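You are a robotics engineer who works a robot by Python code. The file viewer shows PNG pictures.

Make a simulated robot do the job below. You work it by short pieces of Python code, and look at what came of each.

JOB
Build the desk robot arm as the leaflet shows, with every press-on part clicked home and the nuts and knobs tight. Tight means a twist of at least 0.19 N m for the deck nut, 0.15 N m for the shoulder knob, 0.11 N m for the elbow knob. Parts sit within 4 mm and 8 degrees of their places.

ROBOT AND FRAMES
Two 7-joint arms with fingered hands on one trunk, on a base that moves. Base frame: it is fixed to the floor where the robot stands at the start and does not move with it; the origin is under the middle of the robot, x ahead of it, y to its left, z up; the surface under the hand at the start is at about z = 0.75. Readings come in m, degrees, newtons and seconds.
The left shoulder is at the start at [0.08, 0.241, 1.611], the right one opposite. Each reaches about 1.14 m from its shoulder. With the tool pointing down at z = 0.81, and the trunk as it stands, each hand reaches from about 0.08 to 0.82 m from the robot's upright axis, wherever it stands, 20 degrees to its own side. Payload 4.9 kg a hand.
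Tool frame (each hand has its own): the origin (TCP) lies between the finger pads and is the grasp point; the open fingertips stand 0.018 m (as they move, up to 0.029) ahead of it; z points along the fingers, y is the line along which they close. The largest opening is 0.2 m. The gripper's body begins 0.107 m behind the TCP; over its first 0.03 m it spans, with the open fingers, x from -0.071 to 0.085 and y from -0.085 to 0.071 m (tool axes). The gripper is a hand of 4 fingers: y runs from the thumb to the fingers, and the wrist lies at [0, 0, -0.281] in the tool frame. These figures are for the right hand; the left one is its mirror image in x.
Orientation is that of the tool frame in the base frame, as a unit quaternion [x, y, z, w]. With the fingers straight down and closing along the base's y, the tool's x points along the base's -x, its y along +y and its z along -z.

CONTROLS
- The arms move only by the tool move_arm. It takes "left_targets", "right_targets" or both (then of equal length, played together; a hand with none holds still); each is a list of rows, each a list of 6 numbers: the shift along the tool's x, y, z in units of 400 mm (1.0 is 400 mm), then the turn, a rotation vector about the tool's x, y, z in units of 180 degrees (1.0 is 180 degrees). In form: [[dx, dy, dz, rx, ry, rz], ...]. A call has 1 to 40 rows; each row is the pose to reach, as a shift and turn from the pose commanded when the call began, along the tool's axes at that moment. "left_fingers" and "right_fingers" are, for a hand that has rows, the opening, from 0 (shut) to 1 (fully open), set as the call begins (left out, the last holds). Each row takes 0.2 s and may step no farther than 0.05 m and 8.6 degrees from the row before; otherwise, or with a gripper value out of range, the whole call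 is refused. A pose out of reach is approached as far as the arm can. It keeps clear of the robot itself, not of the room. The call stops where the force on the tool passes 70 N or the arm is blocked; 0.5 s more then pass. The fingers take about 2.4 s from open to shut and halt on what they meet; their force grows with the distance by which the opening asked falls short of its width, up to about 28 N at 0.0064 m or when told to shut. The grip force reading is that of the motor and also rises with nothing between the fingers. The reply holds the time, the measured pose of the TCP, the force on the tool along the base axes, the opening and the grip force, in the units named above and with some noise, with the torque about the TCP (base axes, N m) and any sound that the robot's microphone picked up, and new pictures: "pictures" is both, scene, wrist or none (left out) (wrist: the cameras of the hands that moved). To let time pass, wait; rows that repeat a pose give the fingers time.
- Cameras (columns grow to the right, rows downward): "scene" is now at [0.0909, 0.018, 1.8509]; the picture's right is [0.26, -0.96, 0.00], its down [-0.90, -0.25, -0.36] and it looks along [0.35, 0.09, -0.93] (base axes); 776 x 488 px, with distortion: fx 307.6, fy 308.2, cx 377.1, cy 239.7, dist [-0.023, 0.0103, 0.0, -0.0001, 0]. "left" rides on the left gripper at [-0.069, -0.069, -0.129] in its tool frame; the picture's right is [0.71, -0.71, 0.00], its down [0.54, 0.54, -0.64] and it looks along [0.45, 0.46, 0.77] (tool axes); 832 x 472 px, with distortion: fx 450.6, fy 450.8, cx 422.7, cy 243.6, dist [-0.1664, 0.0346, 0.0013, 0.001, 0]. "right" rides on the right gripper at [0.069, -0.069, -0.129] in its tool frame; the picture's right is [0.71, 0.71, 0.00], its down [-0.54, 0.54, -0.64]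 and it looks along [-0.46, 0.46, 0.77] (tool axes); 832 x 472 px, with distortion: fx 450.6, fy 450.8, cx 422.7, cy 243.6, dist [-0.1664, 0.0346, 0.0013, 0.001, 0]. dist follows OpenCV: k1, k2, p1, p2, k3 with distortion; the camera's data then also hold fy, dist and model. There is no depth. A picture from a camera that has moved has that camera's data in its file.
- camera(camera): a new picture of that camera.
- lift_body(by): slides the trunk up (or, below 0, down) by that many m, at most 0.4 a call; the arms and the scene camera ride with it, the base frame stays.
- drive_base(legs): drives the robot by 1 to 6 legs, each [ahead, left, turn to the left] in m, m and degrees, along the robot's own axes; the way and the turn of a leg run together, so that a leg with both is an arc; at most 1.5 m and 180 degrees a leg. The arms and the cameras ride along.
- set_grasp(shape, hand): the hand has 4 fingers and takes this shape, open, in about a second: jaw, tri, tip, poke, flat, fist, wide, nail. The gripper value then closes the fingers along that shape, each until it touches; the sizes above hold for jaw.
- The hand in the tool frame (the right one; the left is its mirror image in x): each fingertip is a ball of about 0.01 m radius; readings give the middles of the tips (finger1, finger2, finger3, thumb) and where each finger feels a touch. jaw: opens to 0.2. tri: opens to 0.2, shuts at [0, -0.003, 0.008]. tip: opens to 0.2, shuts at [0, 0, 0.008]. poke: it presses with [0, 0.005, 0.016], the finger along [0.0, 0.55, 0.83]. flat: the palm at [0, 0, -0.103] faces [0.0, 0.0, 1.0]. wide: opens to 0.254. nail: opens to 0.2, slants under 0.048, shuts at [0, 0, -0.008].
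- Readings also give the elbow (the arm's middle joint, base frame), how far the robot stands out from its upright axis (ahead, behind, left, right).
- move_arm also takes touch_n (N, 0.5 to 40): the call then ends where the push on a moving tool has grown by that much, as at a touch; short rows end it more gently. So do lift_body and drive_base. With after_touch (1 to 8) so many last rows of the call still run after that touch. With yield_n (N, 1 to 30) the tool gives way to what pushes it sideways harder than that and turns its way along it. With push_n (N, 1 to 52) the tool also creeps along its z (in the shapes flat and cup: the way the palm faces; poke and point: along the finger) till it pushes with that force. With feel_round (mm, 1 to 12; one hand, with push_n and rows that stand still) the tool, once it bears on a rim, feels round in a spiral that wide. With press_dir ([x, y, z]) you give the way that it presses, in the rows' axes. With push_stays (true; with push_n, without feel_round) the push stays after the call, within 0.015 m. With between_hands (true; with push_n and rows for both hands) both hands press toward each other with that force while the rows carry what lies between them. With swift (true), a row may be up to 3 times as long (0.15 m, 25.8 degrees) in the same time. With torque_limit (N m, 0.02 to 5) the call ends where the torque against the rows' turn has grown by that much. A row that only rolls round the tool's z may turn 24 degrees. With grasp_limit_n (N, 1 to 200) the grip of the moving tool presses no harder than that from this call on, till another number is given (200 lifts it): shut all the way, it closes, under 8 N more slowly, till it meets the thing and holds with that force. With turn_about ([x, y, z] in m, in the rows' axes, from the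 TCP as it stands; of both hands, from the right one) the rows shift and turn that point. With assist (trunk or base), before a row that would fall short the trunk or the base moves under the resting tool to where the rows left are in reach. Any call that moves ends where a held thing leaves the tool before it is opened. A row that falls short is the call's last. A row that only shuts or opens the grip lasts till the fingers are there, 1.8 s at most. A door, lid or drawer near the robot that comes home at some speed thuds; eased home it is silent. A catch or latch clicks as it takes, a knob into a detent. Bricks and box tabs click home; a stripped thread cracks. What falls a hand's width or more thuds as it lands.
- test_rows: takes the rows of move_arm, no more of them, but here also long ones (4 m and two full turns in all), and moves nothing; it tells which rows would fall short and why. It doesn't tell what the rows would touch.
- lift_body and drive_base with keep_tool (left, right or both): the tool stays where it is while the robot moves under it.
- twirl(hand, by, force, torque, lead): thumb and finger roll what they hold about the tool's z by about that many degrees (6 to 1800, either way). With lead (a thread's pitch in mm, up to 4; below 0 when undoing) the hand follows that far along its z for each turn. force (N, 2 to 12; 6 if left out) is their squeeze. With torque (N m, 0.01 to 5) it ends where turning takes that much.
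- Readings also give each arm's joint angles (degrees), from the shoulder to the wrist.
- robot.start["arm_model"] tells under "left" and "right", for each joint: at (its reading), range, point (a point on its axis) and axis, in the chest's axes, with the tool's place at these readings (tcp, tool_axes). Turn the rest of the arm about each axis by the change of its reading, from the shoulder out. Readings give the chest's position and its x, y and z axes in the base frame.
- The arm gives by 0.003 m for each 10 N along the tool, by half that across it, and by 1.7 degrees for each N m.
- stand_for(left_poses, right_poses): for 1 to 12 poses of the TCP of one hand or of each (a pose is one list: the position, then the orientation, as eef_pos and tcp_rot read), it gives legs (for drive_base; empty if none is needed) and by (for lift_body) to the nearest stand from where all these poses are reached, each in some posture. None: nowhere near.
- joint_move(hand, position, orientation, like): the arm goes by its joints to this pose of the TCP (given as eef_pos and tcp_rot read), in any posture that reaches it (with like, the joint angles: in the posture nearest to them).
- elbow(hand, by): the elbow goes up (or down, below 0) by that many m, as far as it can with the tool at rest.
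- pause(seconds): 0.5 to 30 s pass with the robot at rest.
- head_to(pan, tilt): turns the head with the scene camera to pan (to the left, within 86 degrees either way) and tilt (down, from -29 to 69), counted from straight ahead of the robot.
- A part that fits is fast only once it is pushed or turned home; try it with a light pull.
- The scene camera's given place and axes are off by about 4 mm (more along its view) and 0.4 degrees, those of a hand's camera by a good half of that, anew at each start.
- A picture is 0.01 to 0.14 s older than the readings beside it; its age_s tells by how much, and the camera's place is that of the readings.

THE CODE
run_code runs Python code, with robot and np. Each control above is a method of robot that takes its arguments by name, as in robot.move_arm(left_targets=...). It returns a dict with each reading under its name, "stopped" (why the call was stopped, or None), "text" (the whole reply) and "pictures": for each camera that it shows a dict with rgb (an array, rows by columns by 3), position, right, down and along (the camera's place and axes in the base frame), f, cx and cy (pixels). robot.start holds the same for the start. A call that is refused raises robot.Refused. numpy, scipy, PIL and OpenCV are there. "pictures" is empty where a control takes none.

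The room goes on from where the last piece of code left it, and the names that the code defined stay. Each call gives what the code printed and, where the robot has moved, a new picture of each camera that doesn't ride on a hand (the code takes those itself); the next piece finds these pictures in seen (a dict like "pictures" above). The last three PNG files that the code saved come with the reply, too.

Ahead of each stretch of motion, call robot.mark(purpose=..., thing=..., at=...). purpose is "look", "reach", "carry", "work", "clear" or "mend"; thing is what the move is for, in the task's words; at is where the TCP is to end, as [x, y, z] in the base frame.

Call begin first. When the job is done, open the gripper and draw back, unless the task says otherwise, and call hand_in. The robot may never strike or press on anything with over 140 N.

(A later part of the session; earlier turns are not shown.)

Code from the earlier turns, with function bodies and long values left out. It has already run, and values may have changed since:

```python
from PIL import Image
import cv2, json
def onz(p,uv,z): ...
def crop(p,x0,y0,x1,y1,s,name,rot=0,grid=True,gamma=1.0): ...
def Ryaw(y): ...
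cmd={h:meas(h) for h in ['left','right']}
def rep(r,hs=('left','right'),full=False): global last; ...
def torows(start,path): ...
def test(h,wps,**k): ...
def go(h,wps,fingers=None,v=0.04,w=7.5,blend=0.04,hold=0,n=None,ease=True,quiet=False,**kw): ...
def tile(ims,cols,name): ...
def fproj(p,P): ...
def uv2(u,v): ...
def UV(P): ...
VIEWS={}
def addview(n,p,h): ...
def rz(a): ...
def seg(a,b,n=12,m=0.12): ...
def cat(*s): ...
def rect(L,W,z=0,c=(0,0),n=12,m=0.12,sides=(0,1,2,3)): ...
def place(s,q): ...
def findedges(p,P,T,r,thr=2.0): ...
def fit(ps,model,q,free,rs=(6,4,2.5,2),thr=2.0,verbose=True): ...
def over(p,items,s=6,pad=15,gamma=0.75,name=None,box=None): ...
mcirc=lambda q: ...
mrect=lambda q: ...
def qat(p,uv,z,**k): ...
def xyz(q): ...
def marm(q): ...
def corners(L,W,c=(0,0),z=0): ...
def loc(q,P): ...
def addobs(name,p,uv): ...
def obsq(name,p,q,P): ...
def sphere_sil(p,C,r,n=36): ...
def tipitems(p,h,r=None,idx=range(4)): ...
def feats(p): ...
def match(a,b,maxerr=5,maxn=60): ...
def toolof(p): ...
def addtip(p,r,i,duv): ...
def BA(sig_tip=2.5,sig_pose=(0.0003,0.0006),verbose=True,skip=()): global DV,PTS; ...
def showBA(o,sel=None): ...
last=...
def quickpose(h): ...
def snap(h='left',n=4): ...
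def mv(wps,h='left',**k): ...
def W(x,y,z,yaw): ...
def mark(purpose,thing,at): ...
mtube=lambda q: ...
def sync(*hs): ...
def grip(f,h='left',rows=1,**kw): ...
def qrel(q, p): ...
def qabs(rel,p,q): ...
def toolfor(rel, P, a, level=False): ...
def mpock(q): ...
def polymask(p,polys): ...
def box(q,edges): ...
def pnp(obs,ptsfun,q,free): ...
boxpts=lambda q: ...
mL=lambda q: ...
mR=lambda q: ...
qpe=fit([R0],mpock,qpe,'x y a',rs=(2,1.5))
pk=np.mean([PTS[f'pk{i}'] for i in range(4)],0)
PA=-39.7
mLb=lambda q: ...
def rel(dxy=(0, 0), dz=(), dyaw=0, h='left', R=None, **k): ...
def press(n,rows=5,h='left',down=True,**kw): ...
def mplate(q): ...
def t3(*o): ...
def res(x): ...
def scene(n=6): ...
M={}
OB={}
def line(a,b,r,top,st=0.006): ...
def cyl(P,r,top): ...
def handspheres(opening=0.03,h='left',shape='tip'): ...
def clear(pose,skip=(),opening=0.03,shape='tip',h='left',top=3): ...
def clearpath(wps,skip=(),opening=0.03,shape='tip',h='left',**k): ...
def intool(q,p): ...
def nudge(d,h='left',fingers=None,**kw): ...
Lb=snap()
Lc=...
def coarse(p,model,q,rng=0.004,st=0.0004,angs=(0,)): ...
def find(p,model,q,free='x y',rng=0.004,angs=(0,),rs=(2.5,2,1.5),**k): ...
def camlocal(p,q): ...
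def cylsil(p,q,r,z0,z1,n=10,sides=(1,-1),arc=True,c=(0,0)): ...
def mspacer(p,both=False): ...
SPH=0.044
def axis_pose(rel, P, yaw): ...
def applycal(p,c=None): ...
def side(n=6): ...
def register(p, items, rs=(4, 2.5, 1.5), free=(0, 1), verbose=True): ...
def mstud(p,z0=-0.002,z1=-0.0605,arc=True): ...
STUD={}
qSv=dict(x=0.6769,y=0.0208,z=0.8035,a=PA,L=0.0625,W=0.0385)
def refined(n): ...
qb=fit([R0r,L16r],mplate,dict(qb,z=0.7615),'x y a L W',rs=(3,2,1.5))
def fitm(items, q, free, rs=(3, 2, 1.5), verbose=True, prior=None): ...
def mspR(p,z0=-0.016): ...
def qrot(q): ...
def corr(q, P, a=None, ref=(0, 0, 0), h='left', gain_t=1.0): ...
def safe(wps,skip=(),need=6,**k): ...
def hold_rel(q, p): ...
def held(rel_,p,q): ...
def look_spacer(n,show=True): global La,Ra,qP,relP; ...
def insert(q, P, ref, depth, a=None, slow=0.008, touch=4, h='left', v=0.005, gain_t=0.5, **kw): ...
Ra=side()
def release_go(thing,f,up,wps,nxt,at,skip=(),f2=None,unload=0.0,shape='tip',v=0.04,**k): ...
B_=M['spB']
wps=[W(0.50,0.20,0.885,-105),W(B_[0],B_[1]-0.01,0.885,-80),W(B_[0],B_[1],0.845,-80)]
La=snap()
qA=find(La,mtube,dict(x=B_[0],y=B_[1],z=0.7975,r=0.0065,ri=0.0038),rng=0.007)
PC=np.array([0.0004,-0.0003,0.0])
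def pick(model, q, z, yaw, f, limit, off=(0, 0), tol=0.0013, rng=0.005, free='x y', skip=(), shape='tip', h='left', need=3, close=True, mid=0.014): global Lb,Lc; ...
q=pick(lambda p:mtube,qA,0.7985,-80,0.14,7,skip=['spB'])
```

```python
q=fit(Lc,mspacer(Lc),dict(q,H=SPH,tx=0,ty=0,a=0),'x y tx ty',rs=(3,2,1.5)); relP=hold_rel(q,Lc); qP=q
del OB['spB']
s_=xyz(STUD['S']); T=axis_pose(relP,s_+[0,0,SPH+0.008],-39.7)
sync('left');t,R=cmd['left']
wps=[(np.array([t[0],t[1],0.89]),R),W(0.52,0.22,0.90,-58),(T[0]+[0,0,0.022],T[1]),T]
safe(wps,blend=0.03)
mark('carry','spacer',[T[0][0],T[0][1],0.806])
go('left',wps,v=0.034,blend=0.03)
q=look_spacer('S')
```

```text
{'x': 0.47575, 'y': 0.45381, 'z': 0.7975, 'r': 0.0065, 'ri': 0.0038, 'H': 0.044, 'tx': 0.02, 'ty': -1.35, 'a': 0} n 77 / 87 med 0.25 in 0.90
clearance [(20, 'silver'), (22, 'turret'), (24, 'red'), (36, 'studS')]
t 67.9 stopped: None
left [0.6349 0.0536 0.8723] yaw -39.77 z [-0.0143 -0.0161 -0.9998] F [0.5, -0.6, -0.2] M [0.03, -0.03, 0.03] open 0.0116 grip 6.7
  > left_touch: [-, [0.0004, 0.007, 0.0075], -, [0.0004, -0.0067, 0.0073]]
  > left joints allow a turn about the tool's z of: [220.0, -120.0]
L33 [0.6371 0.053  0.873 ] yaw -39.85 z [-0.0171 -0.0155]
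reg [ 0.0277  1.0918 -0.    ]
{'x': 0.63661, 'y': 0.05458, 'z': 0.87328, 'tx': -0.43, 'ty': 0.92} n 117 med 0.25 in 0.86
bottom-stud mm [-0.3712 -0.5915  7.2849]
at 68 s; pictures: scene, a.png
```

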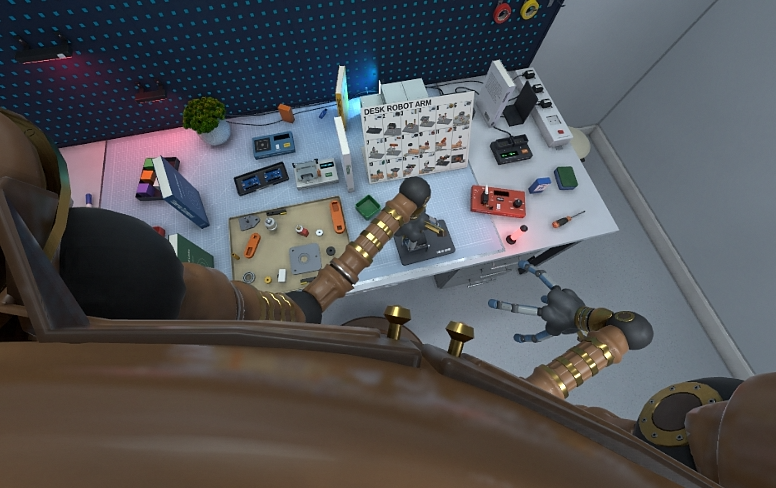

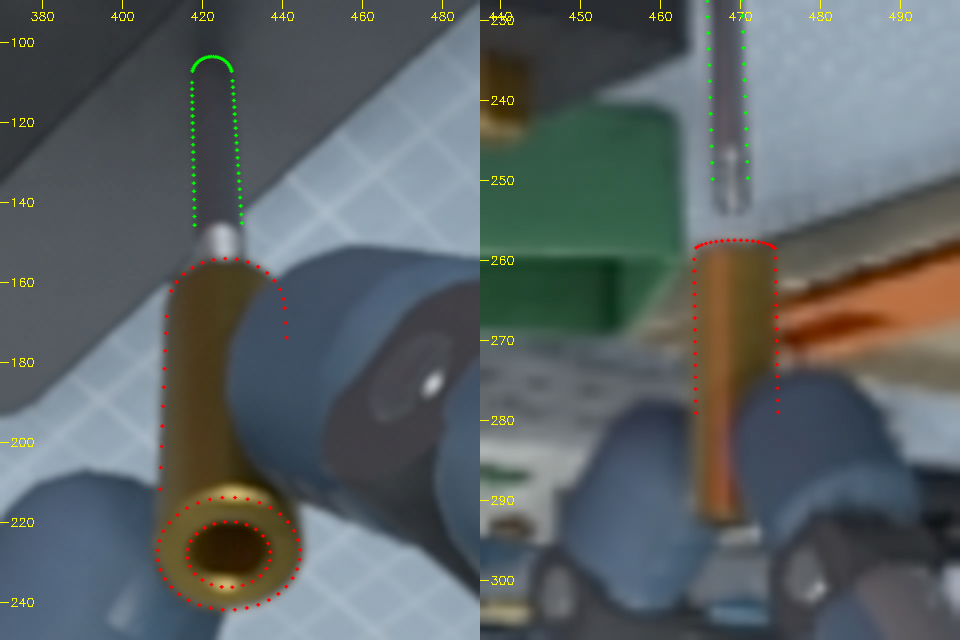

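```python
r=insert(q,xyz(STUD['S']),(0,0,-SPH),0.064,touch=3)
Ra=side(); crop(Ra,425,180,500,275,6,'a.png',rot=180)
```

```text
t 72.2 stopped: stopped in row 18 (left hand): the force on the tool changed by as much as was asked; the commanded pose now lies on the row's line, as far along as the tool got
left [0.636  0.0536 0.8034] yaw -39.77 z [-0.0123 -0.0104 -0.9999] F [-0.5, 0.4, 0.3] M [0.05, 0.02, -0.04] open 0.0115 grip 7.9
  > left_touch: [-, [-0.0004, 0.0065, 0.0078], -, [0.0, -0.0073, 0.0071]]
  > left joints allow a turn about the tool's z of: [230.0, -120.0]
  > stopped in row 18 (left hand): the force on the tool changed by as much as was asked; the commanded pose now lies on the row's line, as far along as the tool got
ref now at z 0.7614, 60.6 mm below the mouth
at 72 s; pictures: scene, a.png
```

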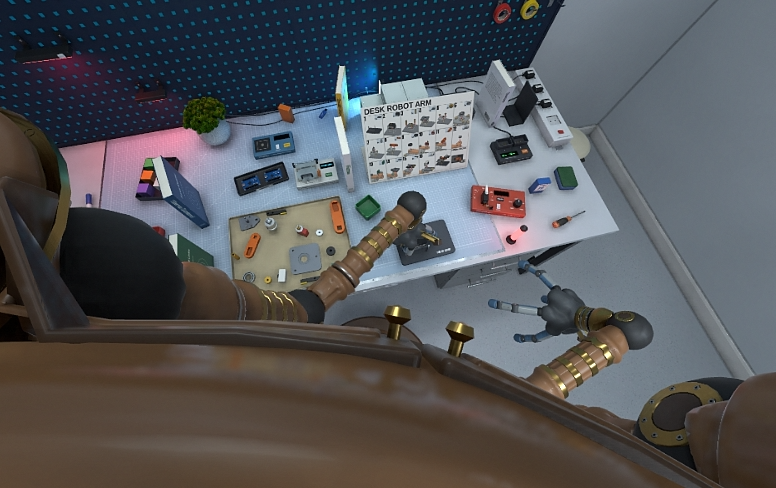

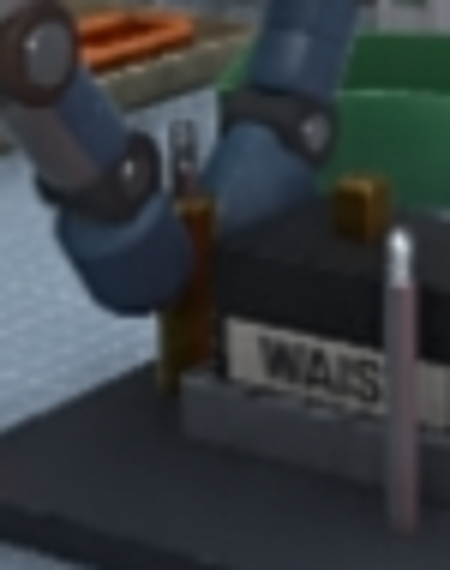

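```python
FREE='F'
OB['greenbook']=line(uv2(-0.280,0.44),uv2(-0.285,0.575),0.012,0.982)
pose=quickpose('left'); S=handspheres(0.013)
a=np.array(crop(Ra,340,200,600,420,4,None,grid=False))
for c,r_ in zip(pose[0]+pose[1].apply(S[:,:3]),S[:,3]):
    uv=fproj(Ra,c)[0]; rr=450*r_/np.linalg.norm(c-Ra['position']); cv2.circle(a,(int((uv[0]-340)*4),int((uv[1]-200)*4)),int(rr*4),(255,0,0),1)
Image.fromarray(a).rotate(180).save('a.png')
C_=M['spC']
print([(y,clear(W(C_[0],C_[1],0.797,y),skip=['spC'],top=2)) for y in range(-125,-75,8)])
sync('left');t,R=cmd['left']
wps=[W(0.42,0.30,0.89,-80),W(0.30,0.48,0.885,-100),W(C_[0],C_[1],0.868,-100),W(C_[0],C_[1],0.845,-100)]
print(clearpath([(np.array([t[0],t[1],0.875]),R)]+wps,['studS','spC'],blend=0.025)); test('left',[(np.array([t[0],t[1],0.875]),R)]+wps)
```

```text
[(-125, [(-3, 'greenbook'), (9, 'fore')]), (-117, [(8, 'greenbook'), (9, 'fore')]), (-109, [(9, 'fore'), (18, 'brg')]), (-101, [(10, 'fore'), (19, 'brg')]), (-93, [(11, 'fore'), (19, 'nut2')]), (-85, [(12, 'fore'), (19, 'nut2')]), (-77, [(14, 'fore'), (18, 'greenbook')])]
[(21, 'greenbook'), (31, 'bluebook'), (34, 'studB'), (35, 'studF')]
20 every row is in reach
left fingertips at the last pose, as now bent (base frame): [[0.23, 0.415, 0.837], [0.265, 0.527, 0.835], [0.27, 0.643, 0.837], [0.236, 0.532, 0.836]]
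at 72 s; pictures: scene, a.png
```

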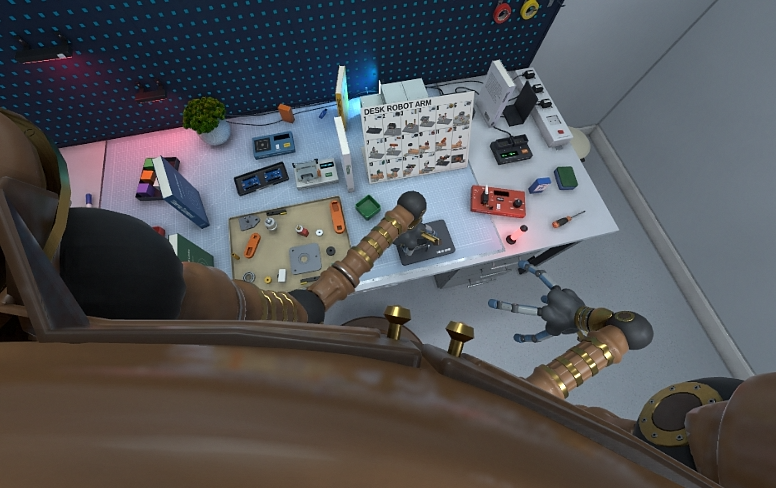

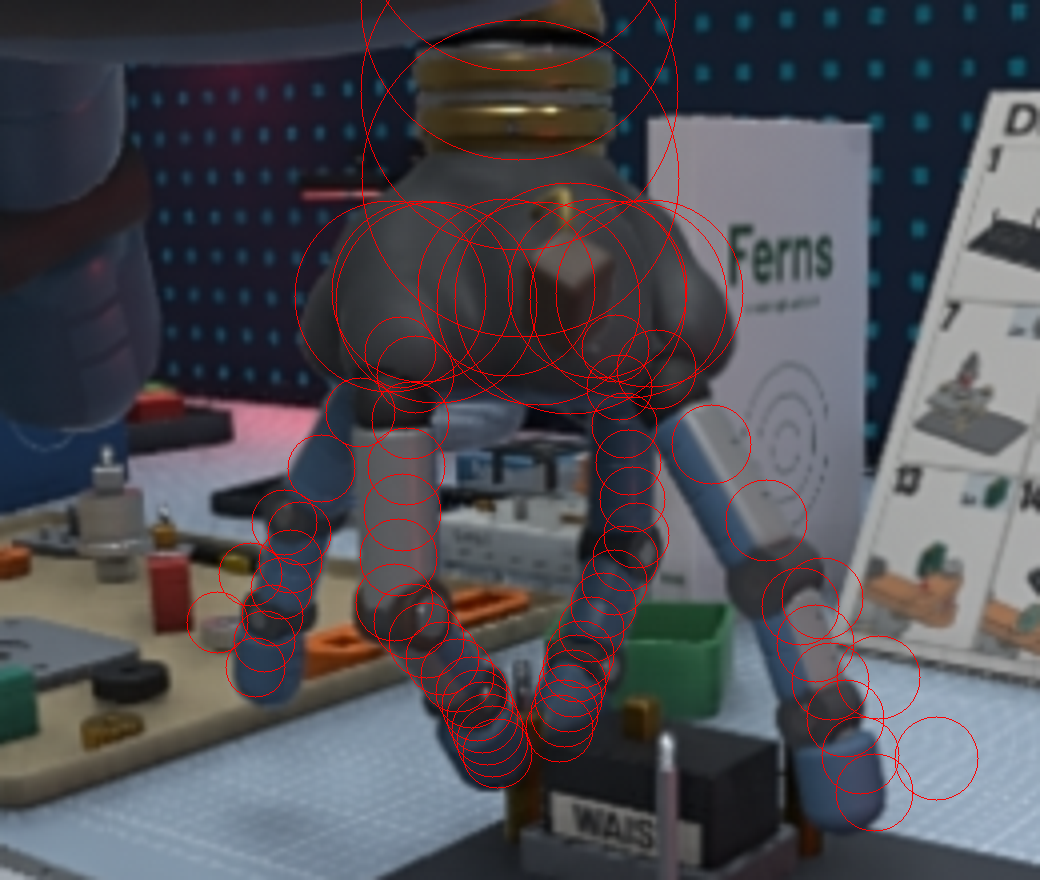

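```python
print(last['left_fingertips'])
def handspheres(opening=0.03,h='left',shape='tip'):
    S=[]
    def ch(pts,r):
        for a,b in zip(pts[:-1],pts[1:]):
            for t in np.linspace(0,1,7): S.append([*(np.array(a)*(1-t)+np.array(b)*t),r])
    o=opening/2+0.01
    pin=[(o,0.007),(o+0.015,-0.012),(max(o+0.03,0.058),-0.045),(0.05,-0.115)]
    for sgn in (1,-1):
        ch([(0,sgn*a,z) for a,z in pin],0.0115)
        if shape in('tip','creep'):
            ch([(sgn*0.145,0,-0.012),(sgn*0.05,0,-0.115)],0.012); ch([(sgn*0.128,0,0.0),(sgn*0.095,0,-0.05)],0.0115)
            if shape=='creep': ch([(sgn*0.11,0,0.009),(sgn*0.088,0,-0.05)],0.0115)
        else: ch([(sgn*a,0,z) for a,z in pin],0.0115)
    for a in range(0,360,45): S.append([0.04*np.cos(np.radians(a)),0.04*np.sin(np.radians(a)),-0.135,0.03])
    ch([(0,0,-0.17),(0,0,-0.3)],0.045)
    S.append([-0.075 if h=='left' else 0.075,-0.075,-0.14,0.025])
    return np.array(S)
wps=[W(0.42,0.30,0.89,-80),W(0.30,0.48,0.885,-97),W(C_[0],C_[1],0.868,-97),W(C_[0],C_[1],0.845,-97)]
release_go('spacer',0.15,0.875,wps,'spacer',[C_[0],C_[1],0.798],skip=['studS','spC'])
La=snap()
qA=find(La,mtube,dict(x=C_[0],y=C_[1],z=0.7975,r=0.0065,ri=0.0038),rng=0.007)
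over(La,[(mtube,qA)],s=2,box=(0,0,832,472),name='a.png'); LC1=La
```

```text
[[-0.1165, 0.0001, 0.0058], [0.0001, 0.0152, 0.0086], [0.1146, 0.0003, 0.0064], [-0.0007, -0.0146, 0.0078]]
clearance [(21, 'greenbook'), (30, 'bluebook'), (33, 'studB'), (34, 'studF')]
t 78.9 stopped: None
left [0.2497 0.5308 0.8415] yaw -96.97 z [-0.0015 -0.0013 -1.    ] F [-0.6, -0.7, -0.3] M [-0.03, 0.02, 0.03] open 0.0315 grip 0.0
  > left joints allow a turn about the tool's z of: [150.0, -250.0]
L34 [0.2506 0.5304 0.8421] yaw -97.04 z [-0.0003  0.0015]
{'x': 0.24966, 'y': 0.52858, 'z': 0.7975, 'r': 0.0065, 'ri': 0.0038} n 56 / 60 med 0.35 in 0.88
at 79 s; pictures: scene, a.png
```

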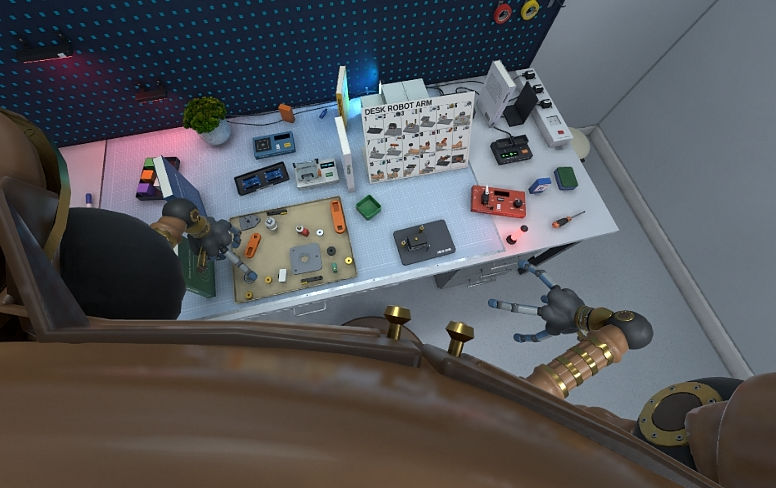

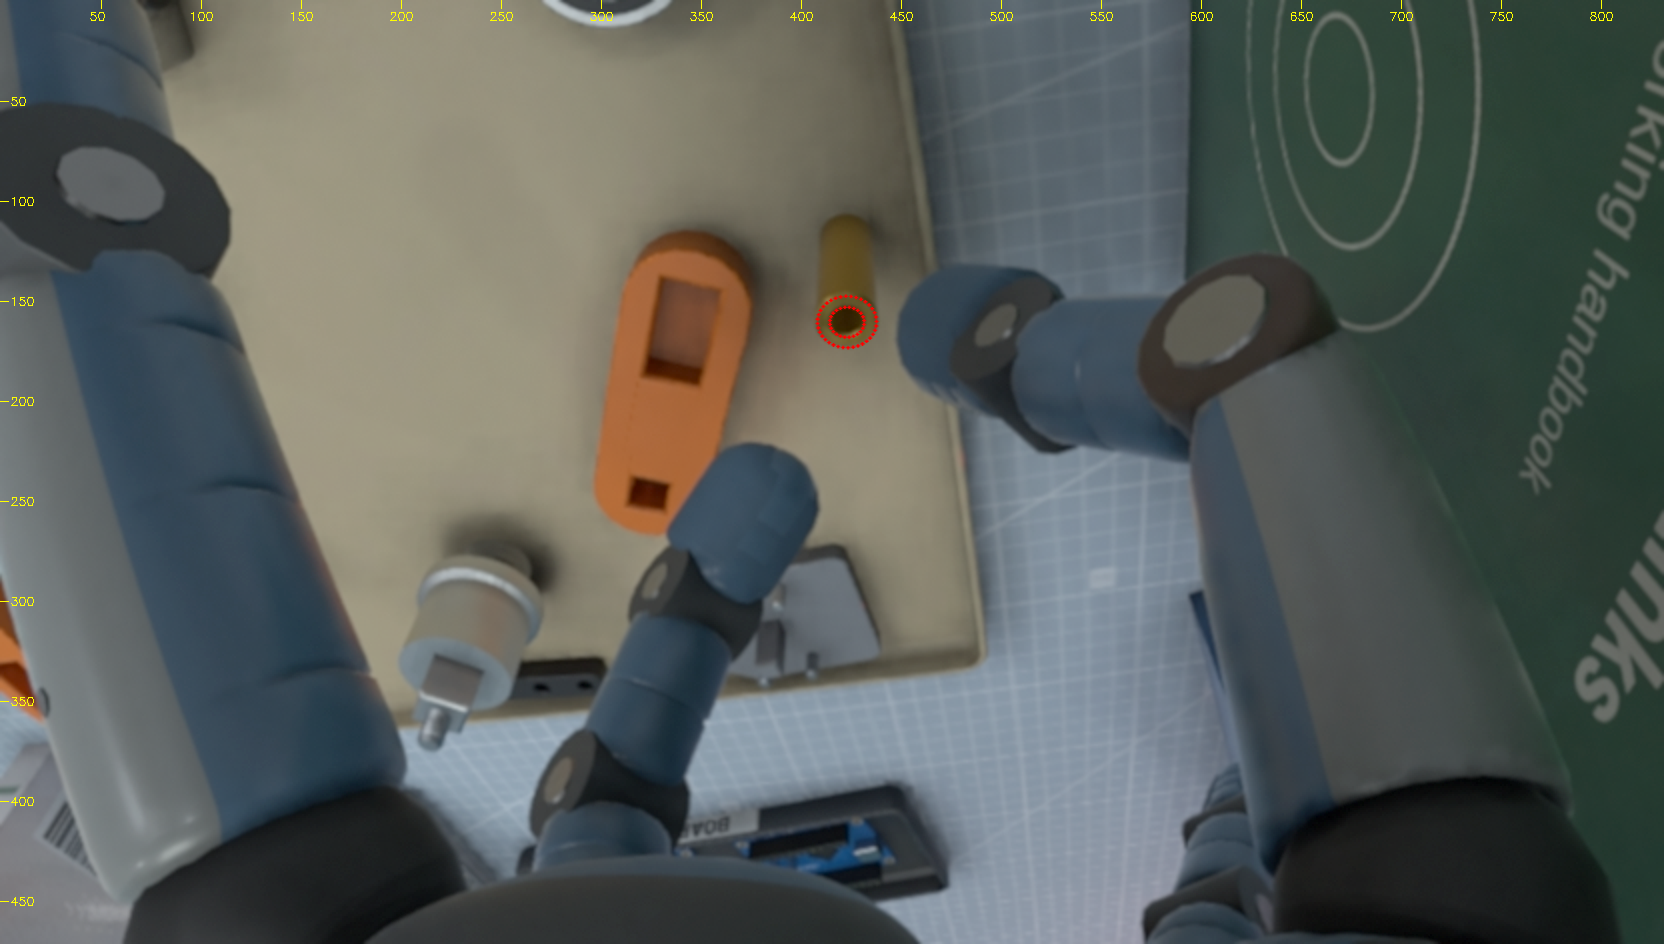

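```python
print('book foot',[UV(x) for x in onz(La,[(594,20),(592,130)],0.751)])
q=pick(lambda p:mtube,qA,0.7985,-97,0.14,7,skip=['spC'])
assert last['left_grip_force']>4
q=fit(Lc,mspacer(Lc),dict(q,H=SPH,tx=0,ty=0,a=0),'x y tx ty',rs=(3,2,1.5)); relP=hold_rel(q,Lc); qP=q; LC2=Lb
del OB['spC']
s_=xyz(STUD['F']); T=axis_pose(relP,s_+[0,0,SPH+0.008],-129.7)
sync('left');t,R=cmd['left']
wps=[(np.array([t[0]+0.002,t[1]-0.002,0.875]),R),W(0.33,0.42,0.895,-100),W(0.60,0.06,0.90,-125),(T[0]+[0,0,0.022],T[1]),T]
safe(wps,blend=0.03)
mark('carry','spacer',[T[0][0],T[0][1],0.806])
go('left',wps,v=0.038,blend=0.03)
q=look_spacer('F')
```

```text
book foot [array([-0.2711,  0.5162]), array([-0.2731,  0.5752])]
clearance [(13, 'fore'), (20, 'greenbook'), (24, 'nut2'), (25, 'brg')]
t 80.1 stopped: None
left [0.2488 0.5279 0.8002] yaw -96.97 z [-0.0015 -0.0013 -1.    ] F [0.7, 0.2, 0.2] M [-0.03, -0.01, -0.01] open 0.0263 grip 0.0
  > left joints allow a turn about the tool's z of: [160.0, -250.0]
L35 [0.2498 0.5272 0.8008] yaw -97.04 z [-0.0011 -0.0012]
{'x': 0.24998, 'y': 0.52875, 'z': 0.7975, 'r': 0.0065, 'ri': 0.0038} n 56 / 60 med 0.32 in 0.79
part off the pinch centre mm [1.1177 0.2739 3.3453]
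t 81.6 stopped: None
left [0.2486 0.5284 0.8001] yaw -96.97 z [-0.0015 -0.0013 -1.    ] F [0.1, -0.3, -1.3] M [0.01, 0.01, -0.02] open 0.01 grip 7.0
  > left_mean force: [-0.19, -0.17, 0.08]
  > left_touch: [-, [-0.0003, 0.0069, 0.0083], -, [-0.0001, -0.0063, 0.0076]]
  > right_mean force: [0.25, -0.14, 0.01]
  > left joints allow a turn about the tool's z of: [160.0, -250.0]
[[-0.1331, -0.0006, -0.0027], [-0.0001, 0.016, 0.0075], [0.1335, 0.0003, -0.0028], [0.0002, -0.0124, 0.0075]]
L36 [0.2496 0.5278 0.8008] yaw -97.03 z [-0.0005  0.    ]
{'x': 0.25179, 'y': 0.52913, 'z': 0.7975, 'r': 0.0065, 'ri': 0.0038} n 58 / 60 med 0.34 in 0.84
in tool mm [1.5759 2.0325 3.2639]
{'x': 0.25181, 'y': 0.52905, 'z': 0.7975, 'r': 0.0065, 'ri': 0.0038, 'H': 0.044, 'tx': -0.86, 'ty': 1.04, 'a': 0} n 79 / 87 med 0.34 in 0.86
clearance [(19, 'fore'), (20, 'greenbook'), (30, 'nut2'), (31, 'brg')]
t 87.5 stopped: None
left [ 0.6718 -0.0287  0.8767] yaw -129.70 z [ 0.0286  0.0002 -0.9996] F [0.3, 0.0, -0.4] M [-0.01, -0.03, -0.01] open 0.01 grip 7.0
  > left_touch: [-, [0.0006, 0.0074, 0.0086], -, [0.0001, -0.0062, 0.0078]]
  > left joints allow a turn about the tool's z of: [140.0, -260.0]
L37 [ 0.6718 -0.0282  0.8779] yaw -129.69 z [0.0297 0.0003]
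reg [-2.1896  0.9509 -0.    ]
{'x': 0.67041, 'y': -0.02689, 'z': 0.87588, 'tx': -1.69, 'ty': -2.58} n 119 med 0.19 in 0.83
bottom-stud mm [-1.9787 -0.7551  9.9457]
at 87 s; pictures: scene, a.png
```

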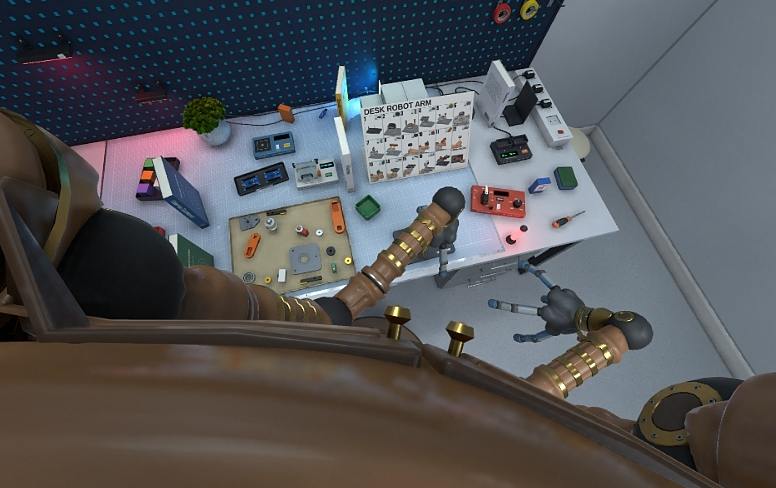

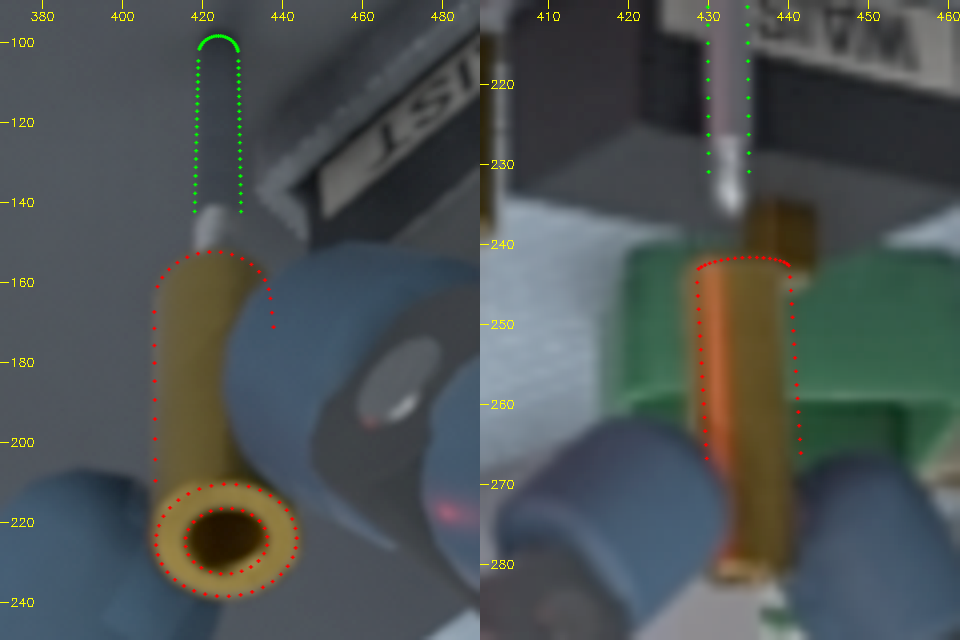

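```python
def chroma(p,w=(1,0,-1),k=400):
    a=p['rgb'].astype(float); c=(a@np.array(w,float))/(a.sum(2)+30)*k+128
    o={kk:v for kk,v in p.items() if kk not in('sm','gx','gy')}; o['rgb']=np.repeat(np.clip(c,0,255)[...,None],3,2).astype(np.uint8); return o
Rc=chroma(Ra,(1,-0.3,-0.7))
q=fitm([(La,mspacer(La)),(Rc,mspR(Ra))],dict(q,x=q['x']+0.0015),'x y z tx ty',rs=(3,2,1.5))
print('bottom-stud mm',(loc(q,[0,0,-SPH])[0]-xyz(STUD['F']))*1000)
tile([over(La,[(mspacer(La),q),(mstud(La,-0.012),STUD['F']),(mplate,qb),(mrect,qSv)],s=2,box=(130,0,640,300)),over(Rc,[(mspR(Ra),q),(mstud(Ra),STUD['F'])],s=8,box=(402,210,462,285))],2,'a.png')
```

```text
{'x': 0.67103, 'y': -0.02681, 'z': 0.87514, 'tx': -2.0, 'ty': -3.65} n 113 med 0.13 in 0.93
bottom-stud mm [-0.5347 -0.9232  9.2535]
at 87 s; pictures: none, as the robot has not moved
```

```python
tile([over(La,[(mspacer(La),q),(mstud(La,-0.012),STUD['F']),(mplate,qb),(mrect,qSv)],s=2,box=(130,0,640,300)),over(Rc,[(mspR(Ra),q),(mstud(Ra),STUD['F'])],s=8,box=(402,210,462,285))],2,'b.png')
print(La['dpos'], last['left_fingertips'])
```

```text
[-0.0022  0.001   0.    ] [[-0.1156, 0.0001, 0.0061], [0.0004, 0.0153, 0.0079], [0.1163, -0.0002, 0.0056], [0.0002, -0.0124, 0.0075]]
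at 87 s; pictures: none, as the robot has not moved
```

```python
def tile(ims,cols,name):
    rows=[ims[i:i+cols] for i in range(0,len(ims),cols)]
    Wd=max(sum(i.width+4 for i in r) for r in rows); Ht=sum(max(i.height for i in r)+4 for r in rows)
    I=Image.new('RGB',(Wd,Ht)); y=0
    for r in rows:
        x=0
        for i in r: I.paste(i,(x,y)); x+=i.width+4
        y+=max(i.height for i in r)+4
    s=min(1,1900/max(I.size))
    if s<1: I=I.resize((int(I.width*s),int(I.height*s)),Image.LANCZOS)
    I.save(name)
tile([over(La,[(mspacer(La),q),(mstud(La,-0.012),STUD['F']),(mplate,qb),(mrect,qSv)],s=2,box=(130,0,640,300)),over(Rc,[(mspR(Ra),q),(mstud(Ra),STUD['F'])],s=8,box=(402,210,462,285))],2,'b.png')
```

```text
at 87 s; pictures: b.png
```

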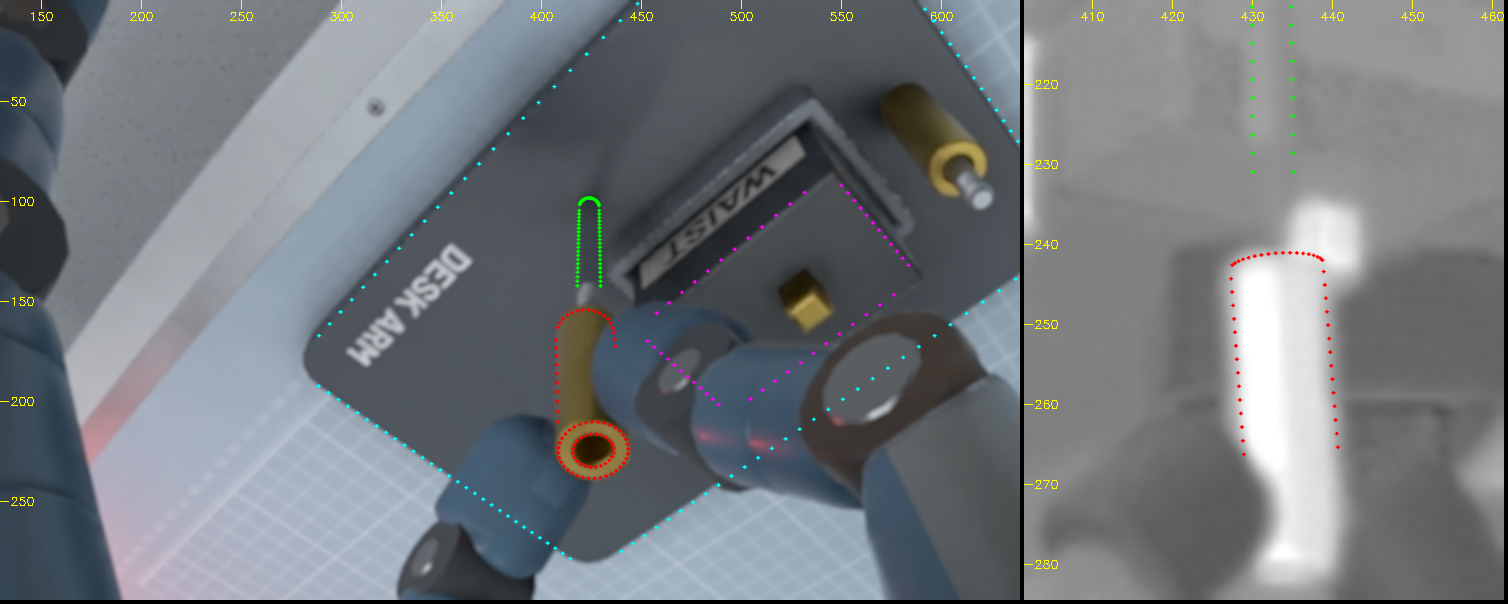

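```python
relP=hold_rel(q,La); qP=q
sync('left'); T=corr(q,xyz(STUD['F'])+[0,0,0.0035],ref=(0,0,-SPH))
go('left',[T],v=0.004,w=2.5,hold=1)
La=snap();Ra=side();Rc=chroma(Ra,(1,-0.3,-0.7))
print('reg',register(La,[(mstud(La,-0.014),STUD['F']),(mplate,qb)],verbose=False)*1000)
q=find(La,mtube,held(relP,La,qP),rng=0.002,verbose=False)
q=fitm([(La,mspacer(La)),(Rc,mspR(Ra))],q,'x y z tx ty',rs=(4,3,2,1.5))
d=(loc(q,[0,0,-SPH])[0]-xyz(STUD['F']))*1000;print(d)
if np.hypot(d[0],d[1])<1.5 and np.hypot(q['tx'],q['ty'])<2:
    r=insert(q,xyz(STUD['F']),(0,0,-SPH),0.064,touch=3)
Ra=side(); crop(Ra,385,170,485,275,6,'a.png',rot=180)
```

```text
t 88.7 stopped: None
left [ 0.6752 -0.0275  0.8708] yaw -129.78 z [-0.0357  0.0385 -0.9986] F [0.0, 0.7, -0.4] M [-0.01, 0.02, -0.01] open 0.0104 grip 6.9
  > left_touch: [-, [0.0001, 0.0084, 0.0081], -, [-0.0001, -0.0066, 0.0089]]
  > left joints allow a turn about the tool's z of: [140.0, -240.0]
L38 [ 0.6759 -0.029   0.871 ] yaw -129.74 z [-0.0379  0.0386]
reg [-0.5429  3.4281 -0.    ]
{'x': 0.67621, 'y': -0.02505, 'z': 0.86876, 'tx': 0.54, 'ty': 1.17} n 117 med 0.17 in 0.91
[0.9513 2.7938 2.7664]
at 89 s; pictures: scene, a.png
```

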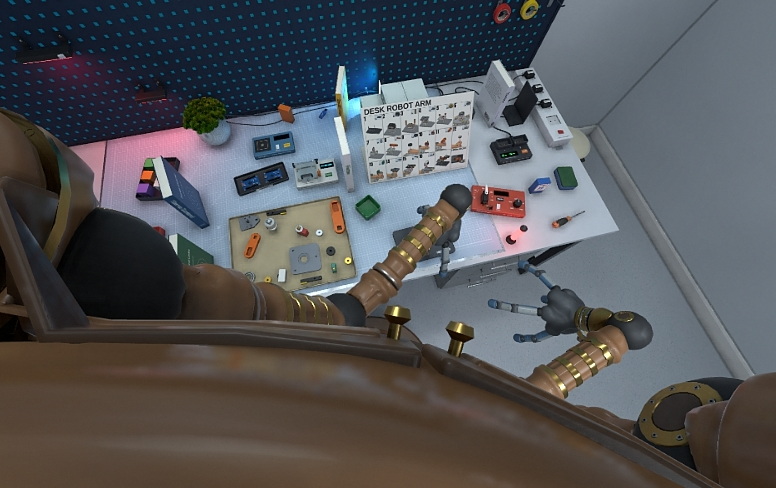

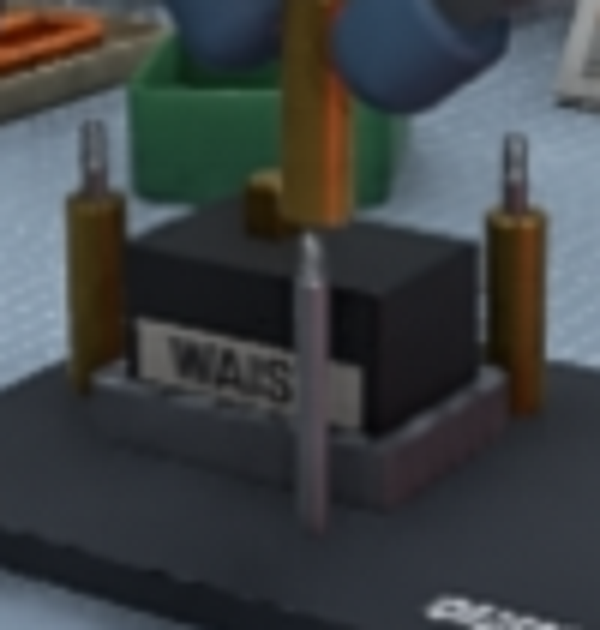

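```python
tile([over(La,[(mspacer(La),q),(mstud(La,-0.012),STUD['F']),(mplate,qb),(mrect,qSv)],s=2,box=(130,0,640,300)),over(La,[(mspacer(La),q),(mstud(La,-0.012),STUD['F'])],s=4,box=(370,90,490,250))],2,'b.png')
```

```text
at 89 s; pictures: b.png
```

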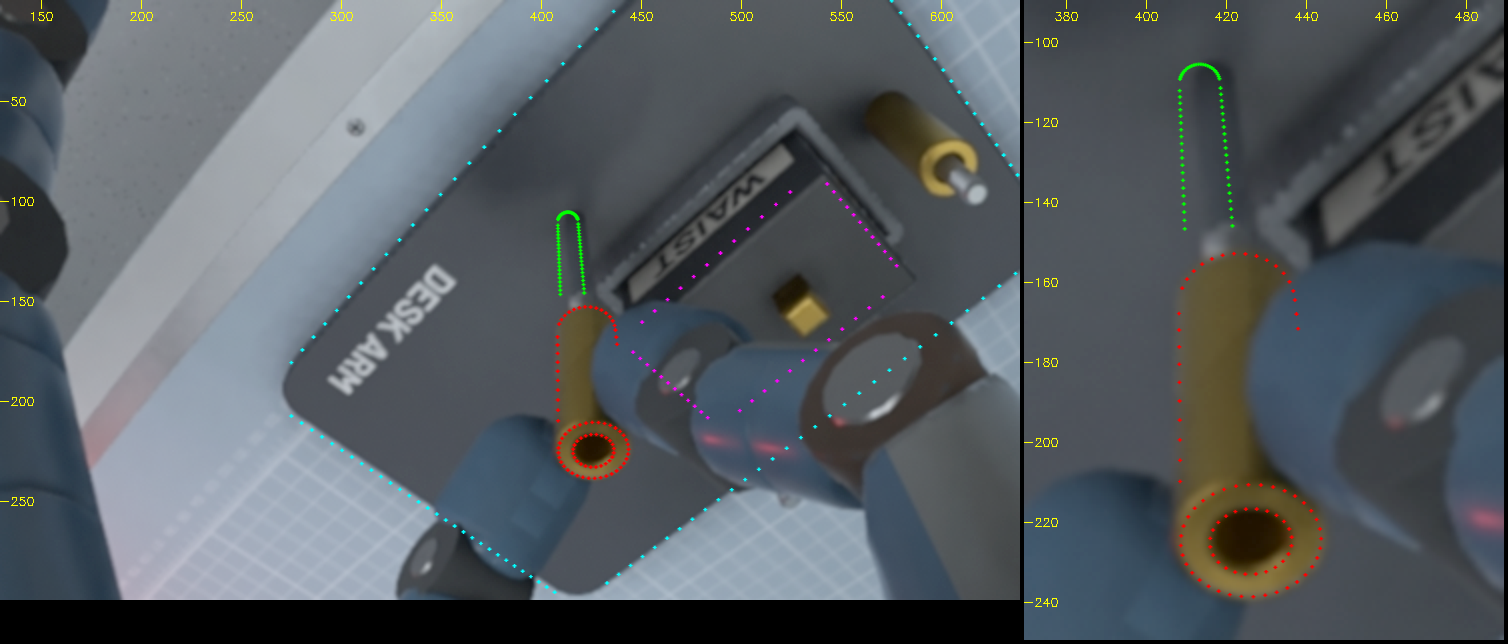

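```python
def mplateV(p):
    def m(q):
        C=camlocal(p,q); out=[]
        for i,vis in enumerate([C[1]<-q['W']/2,C[0]>q['L']/2,C[1]>q['W']/2,C[0]<-q['L']/2]):
            if not vis: out.append(rect(q['L'],q['W'],n=24,m=0.08,sides=(i,)))
        return cat(*out)
    return m
def unreg(p): p['dpos']=0; applycal(p)
msq=lambda q:rect(q['s'],q['s'],n=8,m=0.2)
L27=VIEWS['L27']; unreg(L27); print(register(L27,[(mstud(L27,-0.012),STUD['B']),(mstud(L27,-0.006),STUD['F']),(mplateV(L27),qb)]))
mSv=lambda p:(lambda q:rect(q['L'],q['W'],n=12,m=0.1))
qSv=find(L27,mrect,qSv,'x y a')
qSh=find(L27,msq,qat(L27,(418,39),0.8155,a=PA,s=0.009),'x y a s'); print(rz(-PA)@(xyz(qSh)-xyz(qSv)),rz(-PA)@(xyz(qSv)-pk))
L37=VIEWS['L37']
for p in [L37,La]:
    unreg(p); print(p['name'],register(p,[(mstud(p,-0.014),STUD['F']),(mplateV(p),qb),(msq,qSh),(mrect,qSv)]))
    fit(p,mstud(p,-0.014),STUD['F'],'x y',rs=(2,1.5)); fit(p,msq,qSh,'x y',rs=(3,2))
q=find(La,mtube,held(relP,La,qP),rng=0.004,verbose=False)
q=fitm([(La,mspacer(La)),(Rc,mspR(Ra))],q,'x y z tx ty',rs=(4,3,2,1.5))
d=(loc(q,[0,0,-SPH])[0]-xyz(STUD['F']))*1000;print(d)
tile([over(La,[(mspacer(La),q),(mstud(La,-0.012),STUD['F']),(msq,qSh),(mrect,qSv)],s=4,box=(370,70,610,250))],2,'b.png')
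```

```text
{'x': 0.0006, 'y': -0.0008, 'z': 0.0} n 182 / 224 med 0.18 in 0.86
[-0.0006  0.0008 -0.    ]
{'x': 0.67863, 'y': 0.02111, 'z': 0.8035, 'a': -39.88, 'L': 0.0625, 'W': 0.0385} n 35 / 48 med 0.29 in 0.69
{'x': 0.67207, 'y': 0.02636, 'z': 0.8155, 'a': -39.36, 's': 0.0084} n 22 / 32 med 0.05 in 1.00
[-0.0084 -0.0002  0.012 ] [0.0012 0.0014 0.0287]
{'x': 0.001, 'y': -0.00082, 'z': 0.0} n 135 / 216 med 0.23 in 0.76
L37 [-0.001   0.0008 -0.    ]
{'x': 0.67439, 'y': -0.0274, 'z': 0.822, 'r': 0.00285} n 54 / 64 med 0.10 in 1.00
{'x': 0.67249, 'y': 0.02668, 'z': 0.8155, 'a': -39.36, 's': 0.0084} n 24 / 32 med 0.16 in 0.71
{'x': -0.00017, 'y': -0.00147, 'z': 0.0} n 138 / 216 med 0.32 in 0.78
L38 [ 0.0002  0.0015 -0.    ]
{'x': 0.67444, 'y': -0.02734, 'z': 0.822, 'r': 0.00285} n 55 / 64 med 0.13 in 0.95
{'x': 0.67246, 'y': 0.02661, 'z': 0.8155, 'a': -39.36, 's': 0.0084} n 24 / 32 med 0.11 in 0.67
{'x': 0.67609, 'y': -0.02711, 'z': 0.8699, 'tx': 0.68, 'ty': 1.06} n 115 med 0.19 in 0.91
[0.9165 0.8387 3.9128]
at 89 s; pictures: b.png
```

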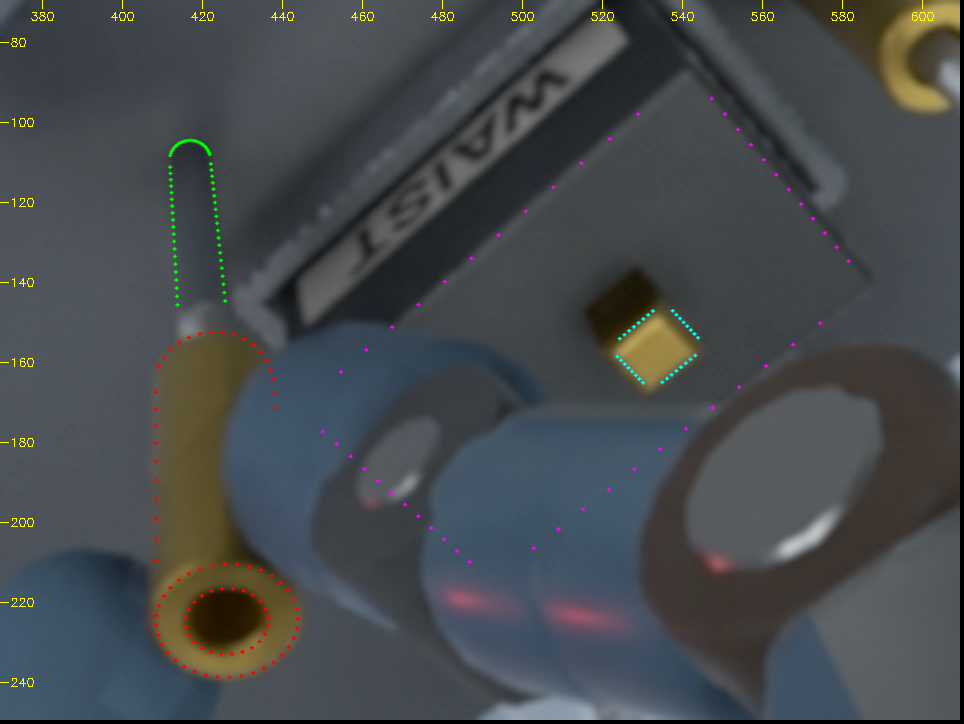

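```python
r=insert(q,xyz(STUD['F']),(0,0,-SPH),0.064,touch=3)
L33=VIEWS['L33'];L29=VIEWS['L29']
for p,n in [(L33,'S'),(L29,'B')]:
    unreg(p); print(register(p,[(mstud(p,-0.014),STUD[n]),(mplateV(p),qb)],verbose=False))
Ln=snap(); print(register(Ln,[(mplateV(Ln),qb)],verbose=False))
ps=[L27,L29,L37,La,Ln]
qSh=fitm([(p,msq) for p in ps],qSh,'x y z a s',rs=(4,3,2,1.5))
print(rz(-PA)@(xyz(qSh)-pk))
qSv=fitm([(p,mrect) for p in ps+[L33]],qSv,'x y z a L W',rs=(4,3,2,1.5)); print(rz(-PA)@(xyz(qSv)-pk))
tile([over(p,[(msq,qSh),(mrect,qSv),(mpock,dict(qpe,x=pk[0],y=pk[1]))],s=3) for p in [L27,Ln,L33]],3,'a.png')
```

```text
t 92.8 stopped: stopped in row 17 (left hand): the force on the tool changed by as much as was asked; the commanded pose now lies on the row's line, as far along as the tool got
left [ 0.6729 -0.0287  0.8074] yaw -129.94 z [-0.0331  0.0331 -0.9989] F [-1.6, 1.2, 1.3] M [0.0, 0.01, -0.01] open 0.0099 grip 7.4
  > left_touch: [-, [-0.0003, 0.008, 0.0084], -, [0.0004, -0.0058, 0.0075]]
  > left joints allow a turn about the tool's z of: [140.0, -240.0]
  > stopped in row 17 (left hand): the force on the tool changed by as much as was asked; the commanded pose now lies on the row's line, as far along as the tool got
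ref now at z 0.7610, 61.0 mm below the mouth
[-0.      0.0012 -0.    ]
[-0.001   0.0008 -0.    ]
L39 [ 0.6739 -0.0288  0.8061] yaw -129.82 z [-0.0317  0.0321]
[-0.0003  0.0029 -0.    ]
{'x': 0.67198, 'y': 0.02542, 'z': 0.81679, 'a': -39.54, 's': 0.007} n 134 med 0.22 in 0.87
[-0.0067  0.0004  0.042 ]
{'x': 0.67832, 'y': 0.02102, 'z': 0.80387, 'a': -39.49, 'L': 0.06267, 'W': 0.03905} n 158 med 0.25 in 0.92
[0.001  0.0011 0.029 ]
at 93 s; pictures: scene, a.png
```

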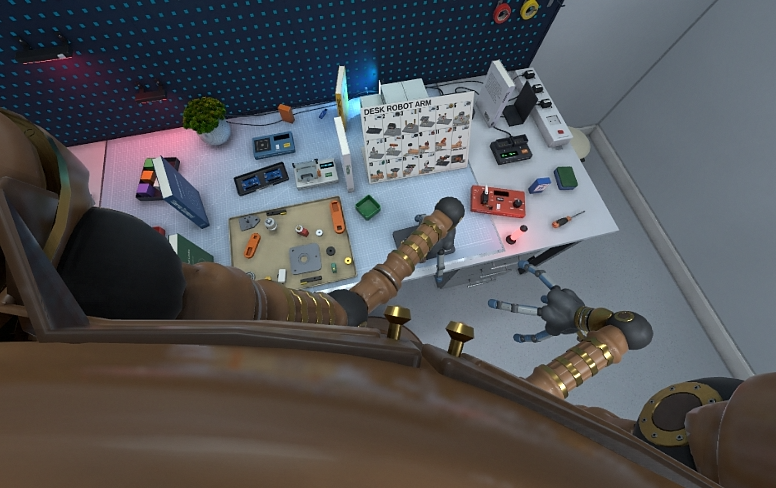

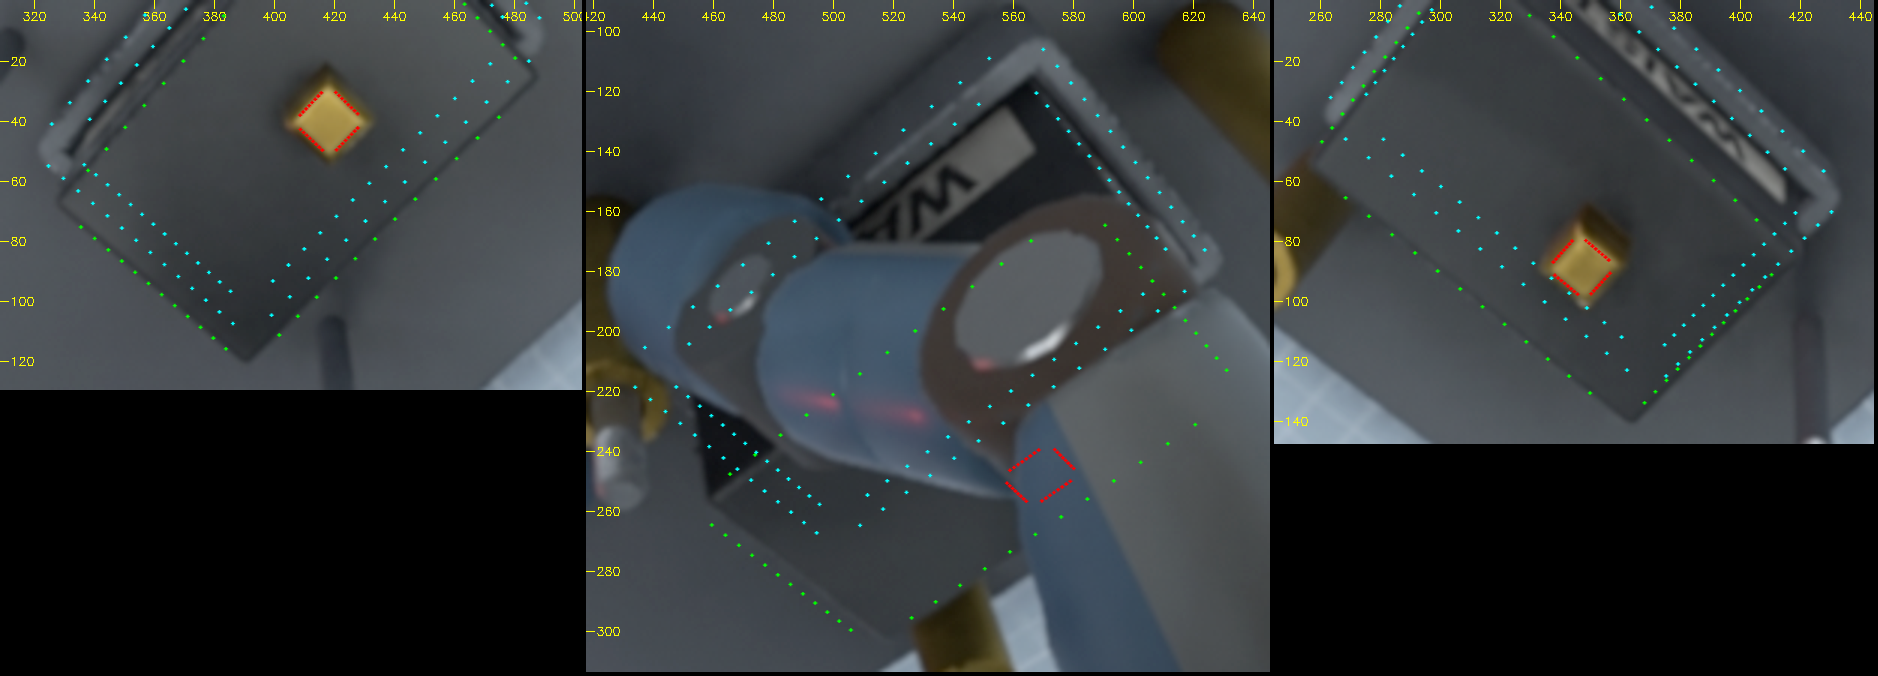

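```python
FREE=''
D_=M['deck']
wps=[W(0.50,0.18,0.885,-131),W(D_[0],D_[1],0.875,-131)]
release_go('spacer',0.15,0.872,wps,'deck',[D_[0],D_[1],0.772],skip=['studF'])
r=robot.set_grasp(shape='jaw',hand='left'); rep(r,['left'])
La=snap()
crop(La,0,0,832,472,2,'a.png')
```

```text
clearance [(18, 'studB'), (38, 'studS'), (42, 'red'), (75, 'turret')]
t 98.4 stopped: None
left [0.3874 0.3213 0.8729] yaw -130.87 z [ 0.0017 -0.0036 -1.    ] F [-0.8, -0.2, 0.7] M [0.03, 0.0, 0.01] open 0.0298 grip 0.0
  > left joints allow a turn about the tool's z of: [170.0, -250.0]
t 99.3 stopped: None
left [0.3873 0.3213 0.8729] yaw -130.87 z [ 0.0017 -0.0036 -1.    ] F [-0.1, -0.6, -0.3] M [-0.06, 0.0, -0.03] open 0.188 grip 0.0
L40 [0.3885 0.3212 0.874 ] yaw -130.76 z [-0.0001 -0.0045]
at 100 s; pictures: scene, a.png
```

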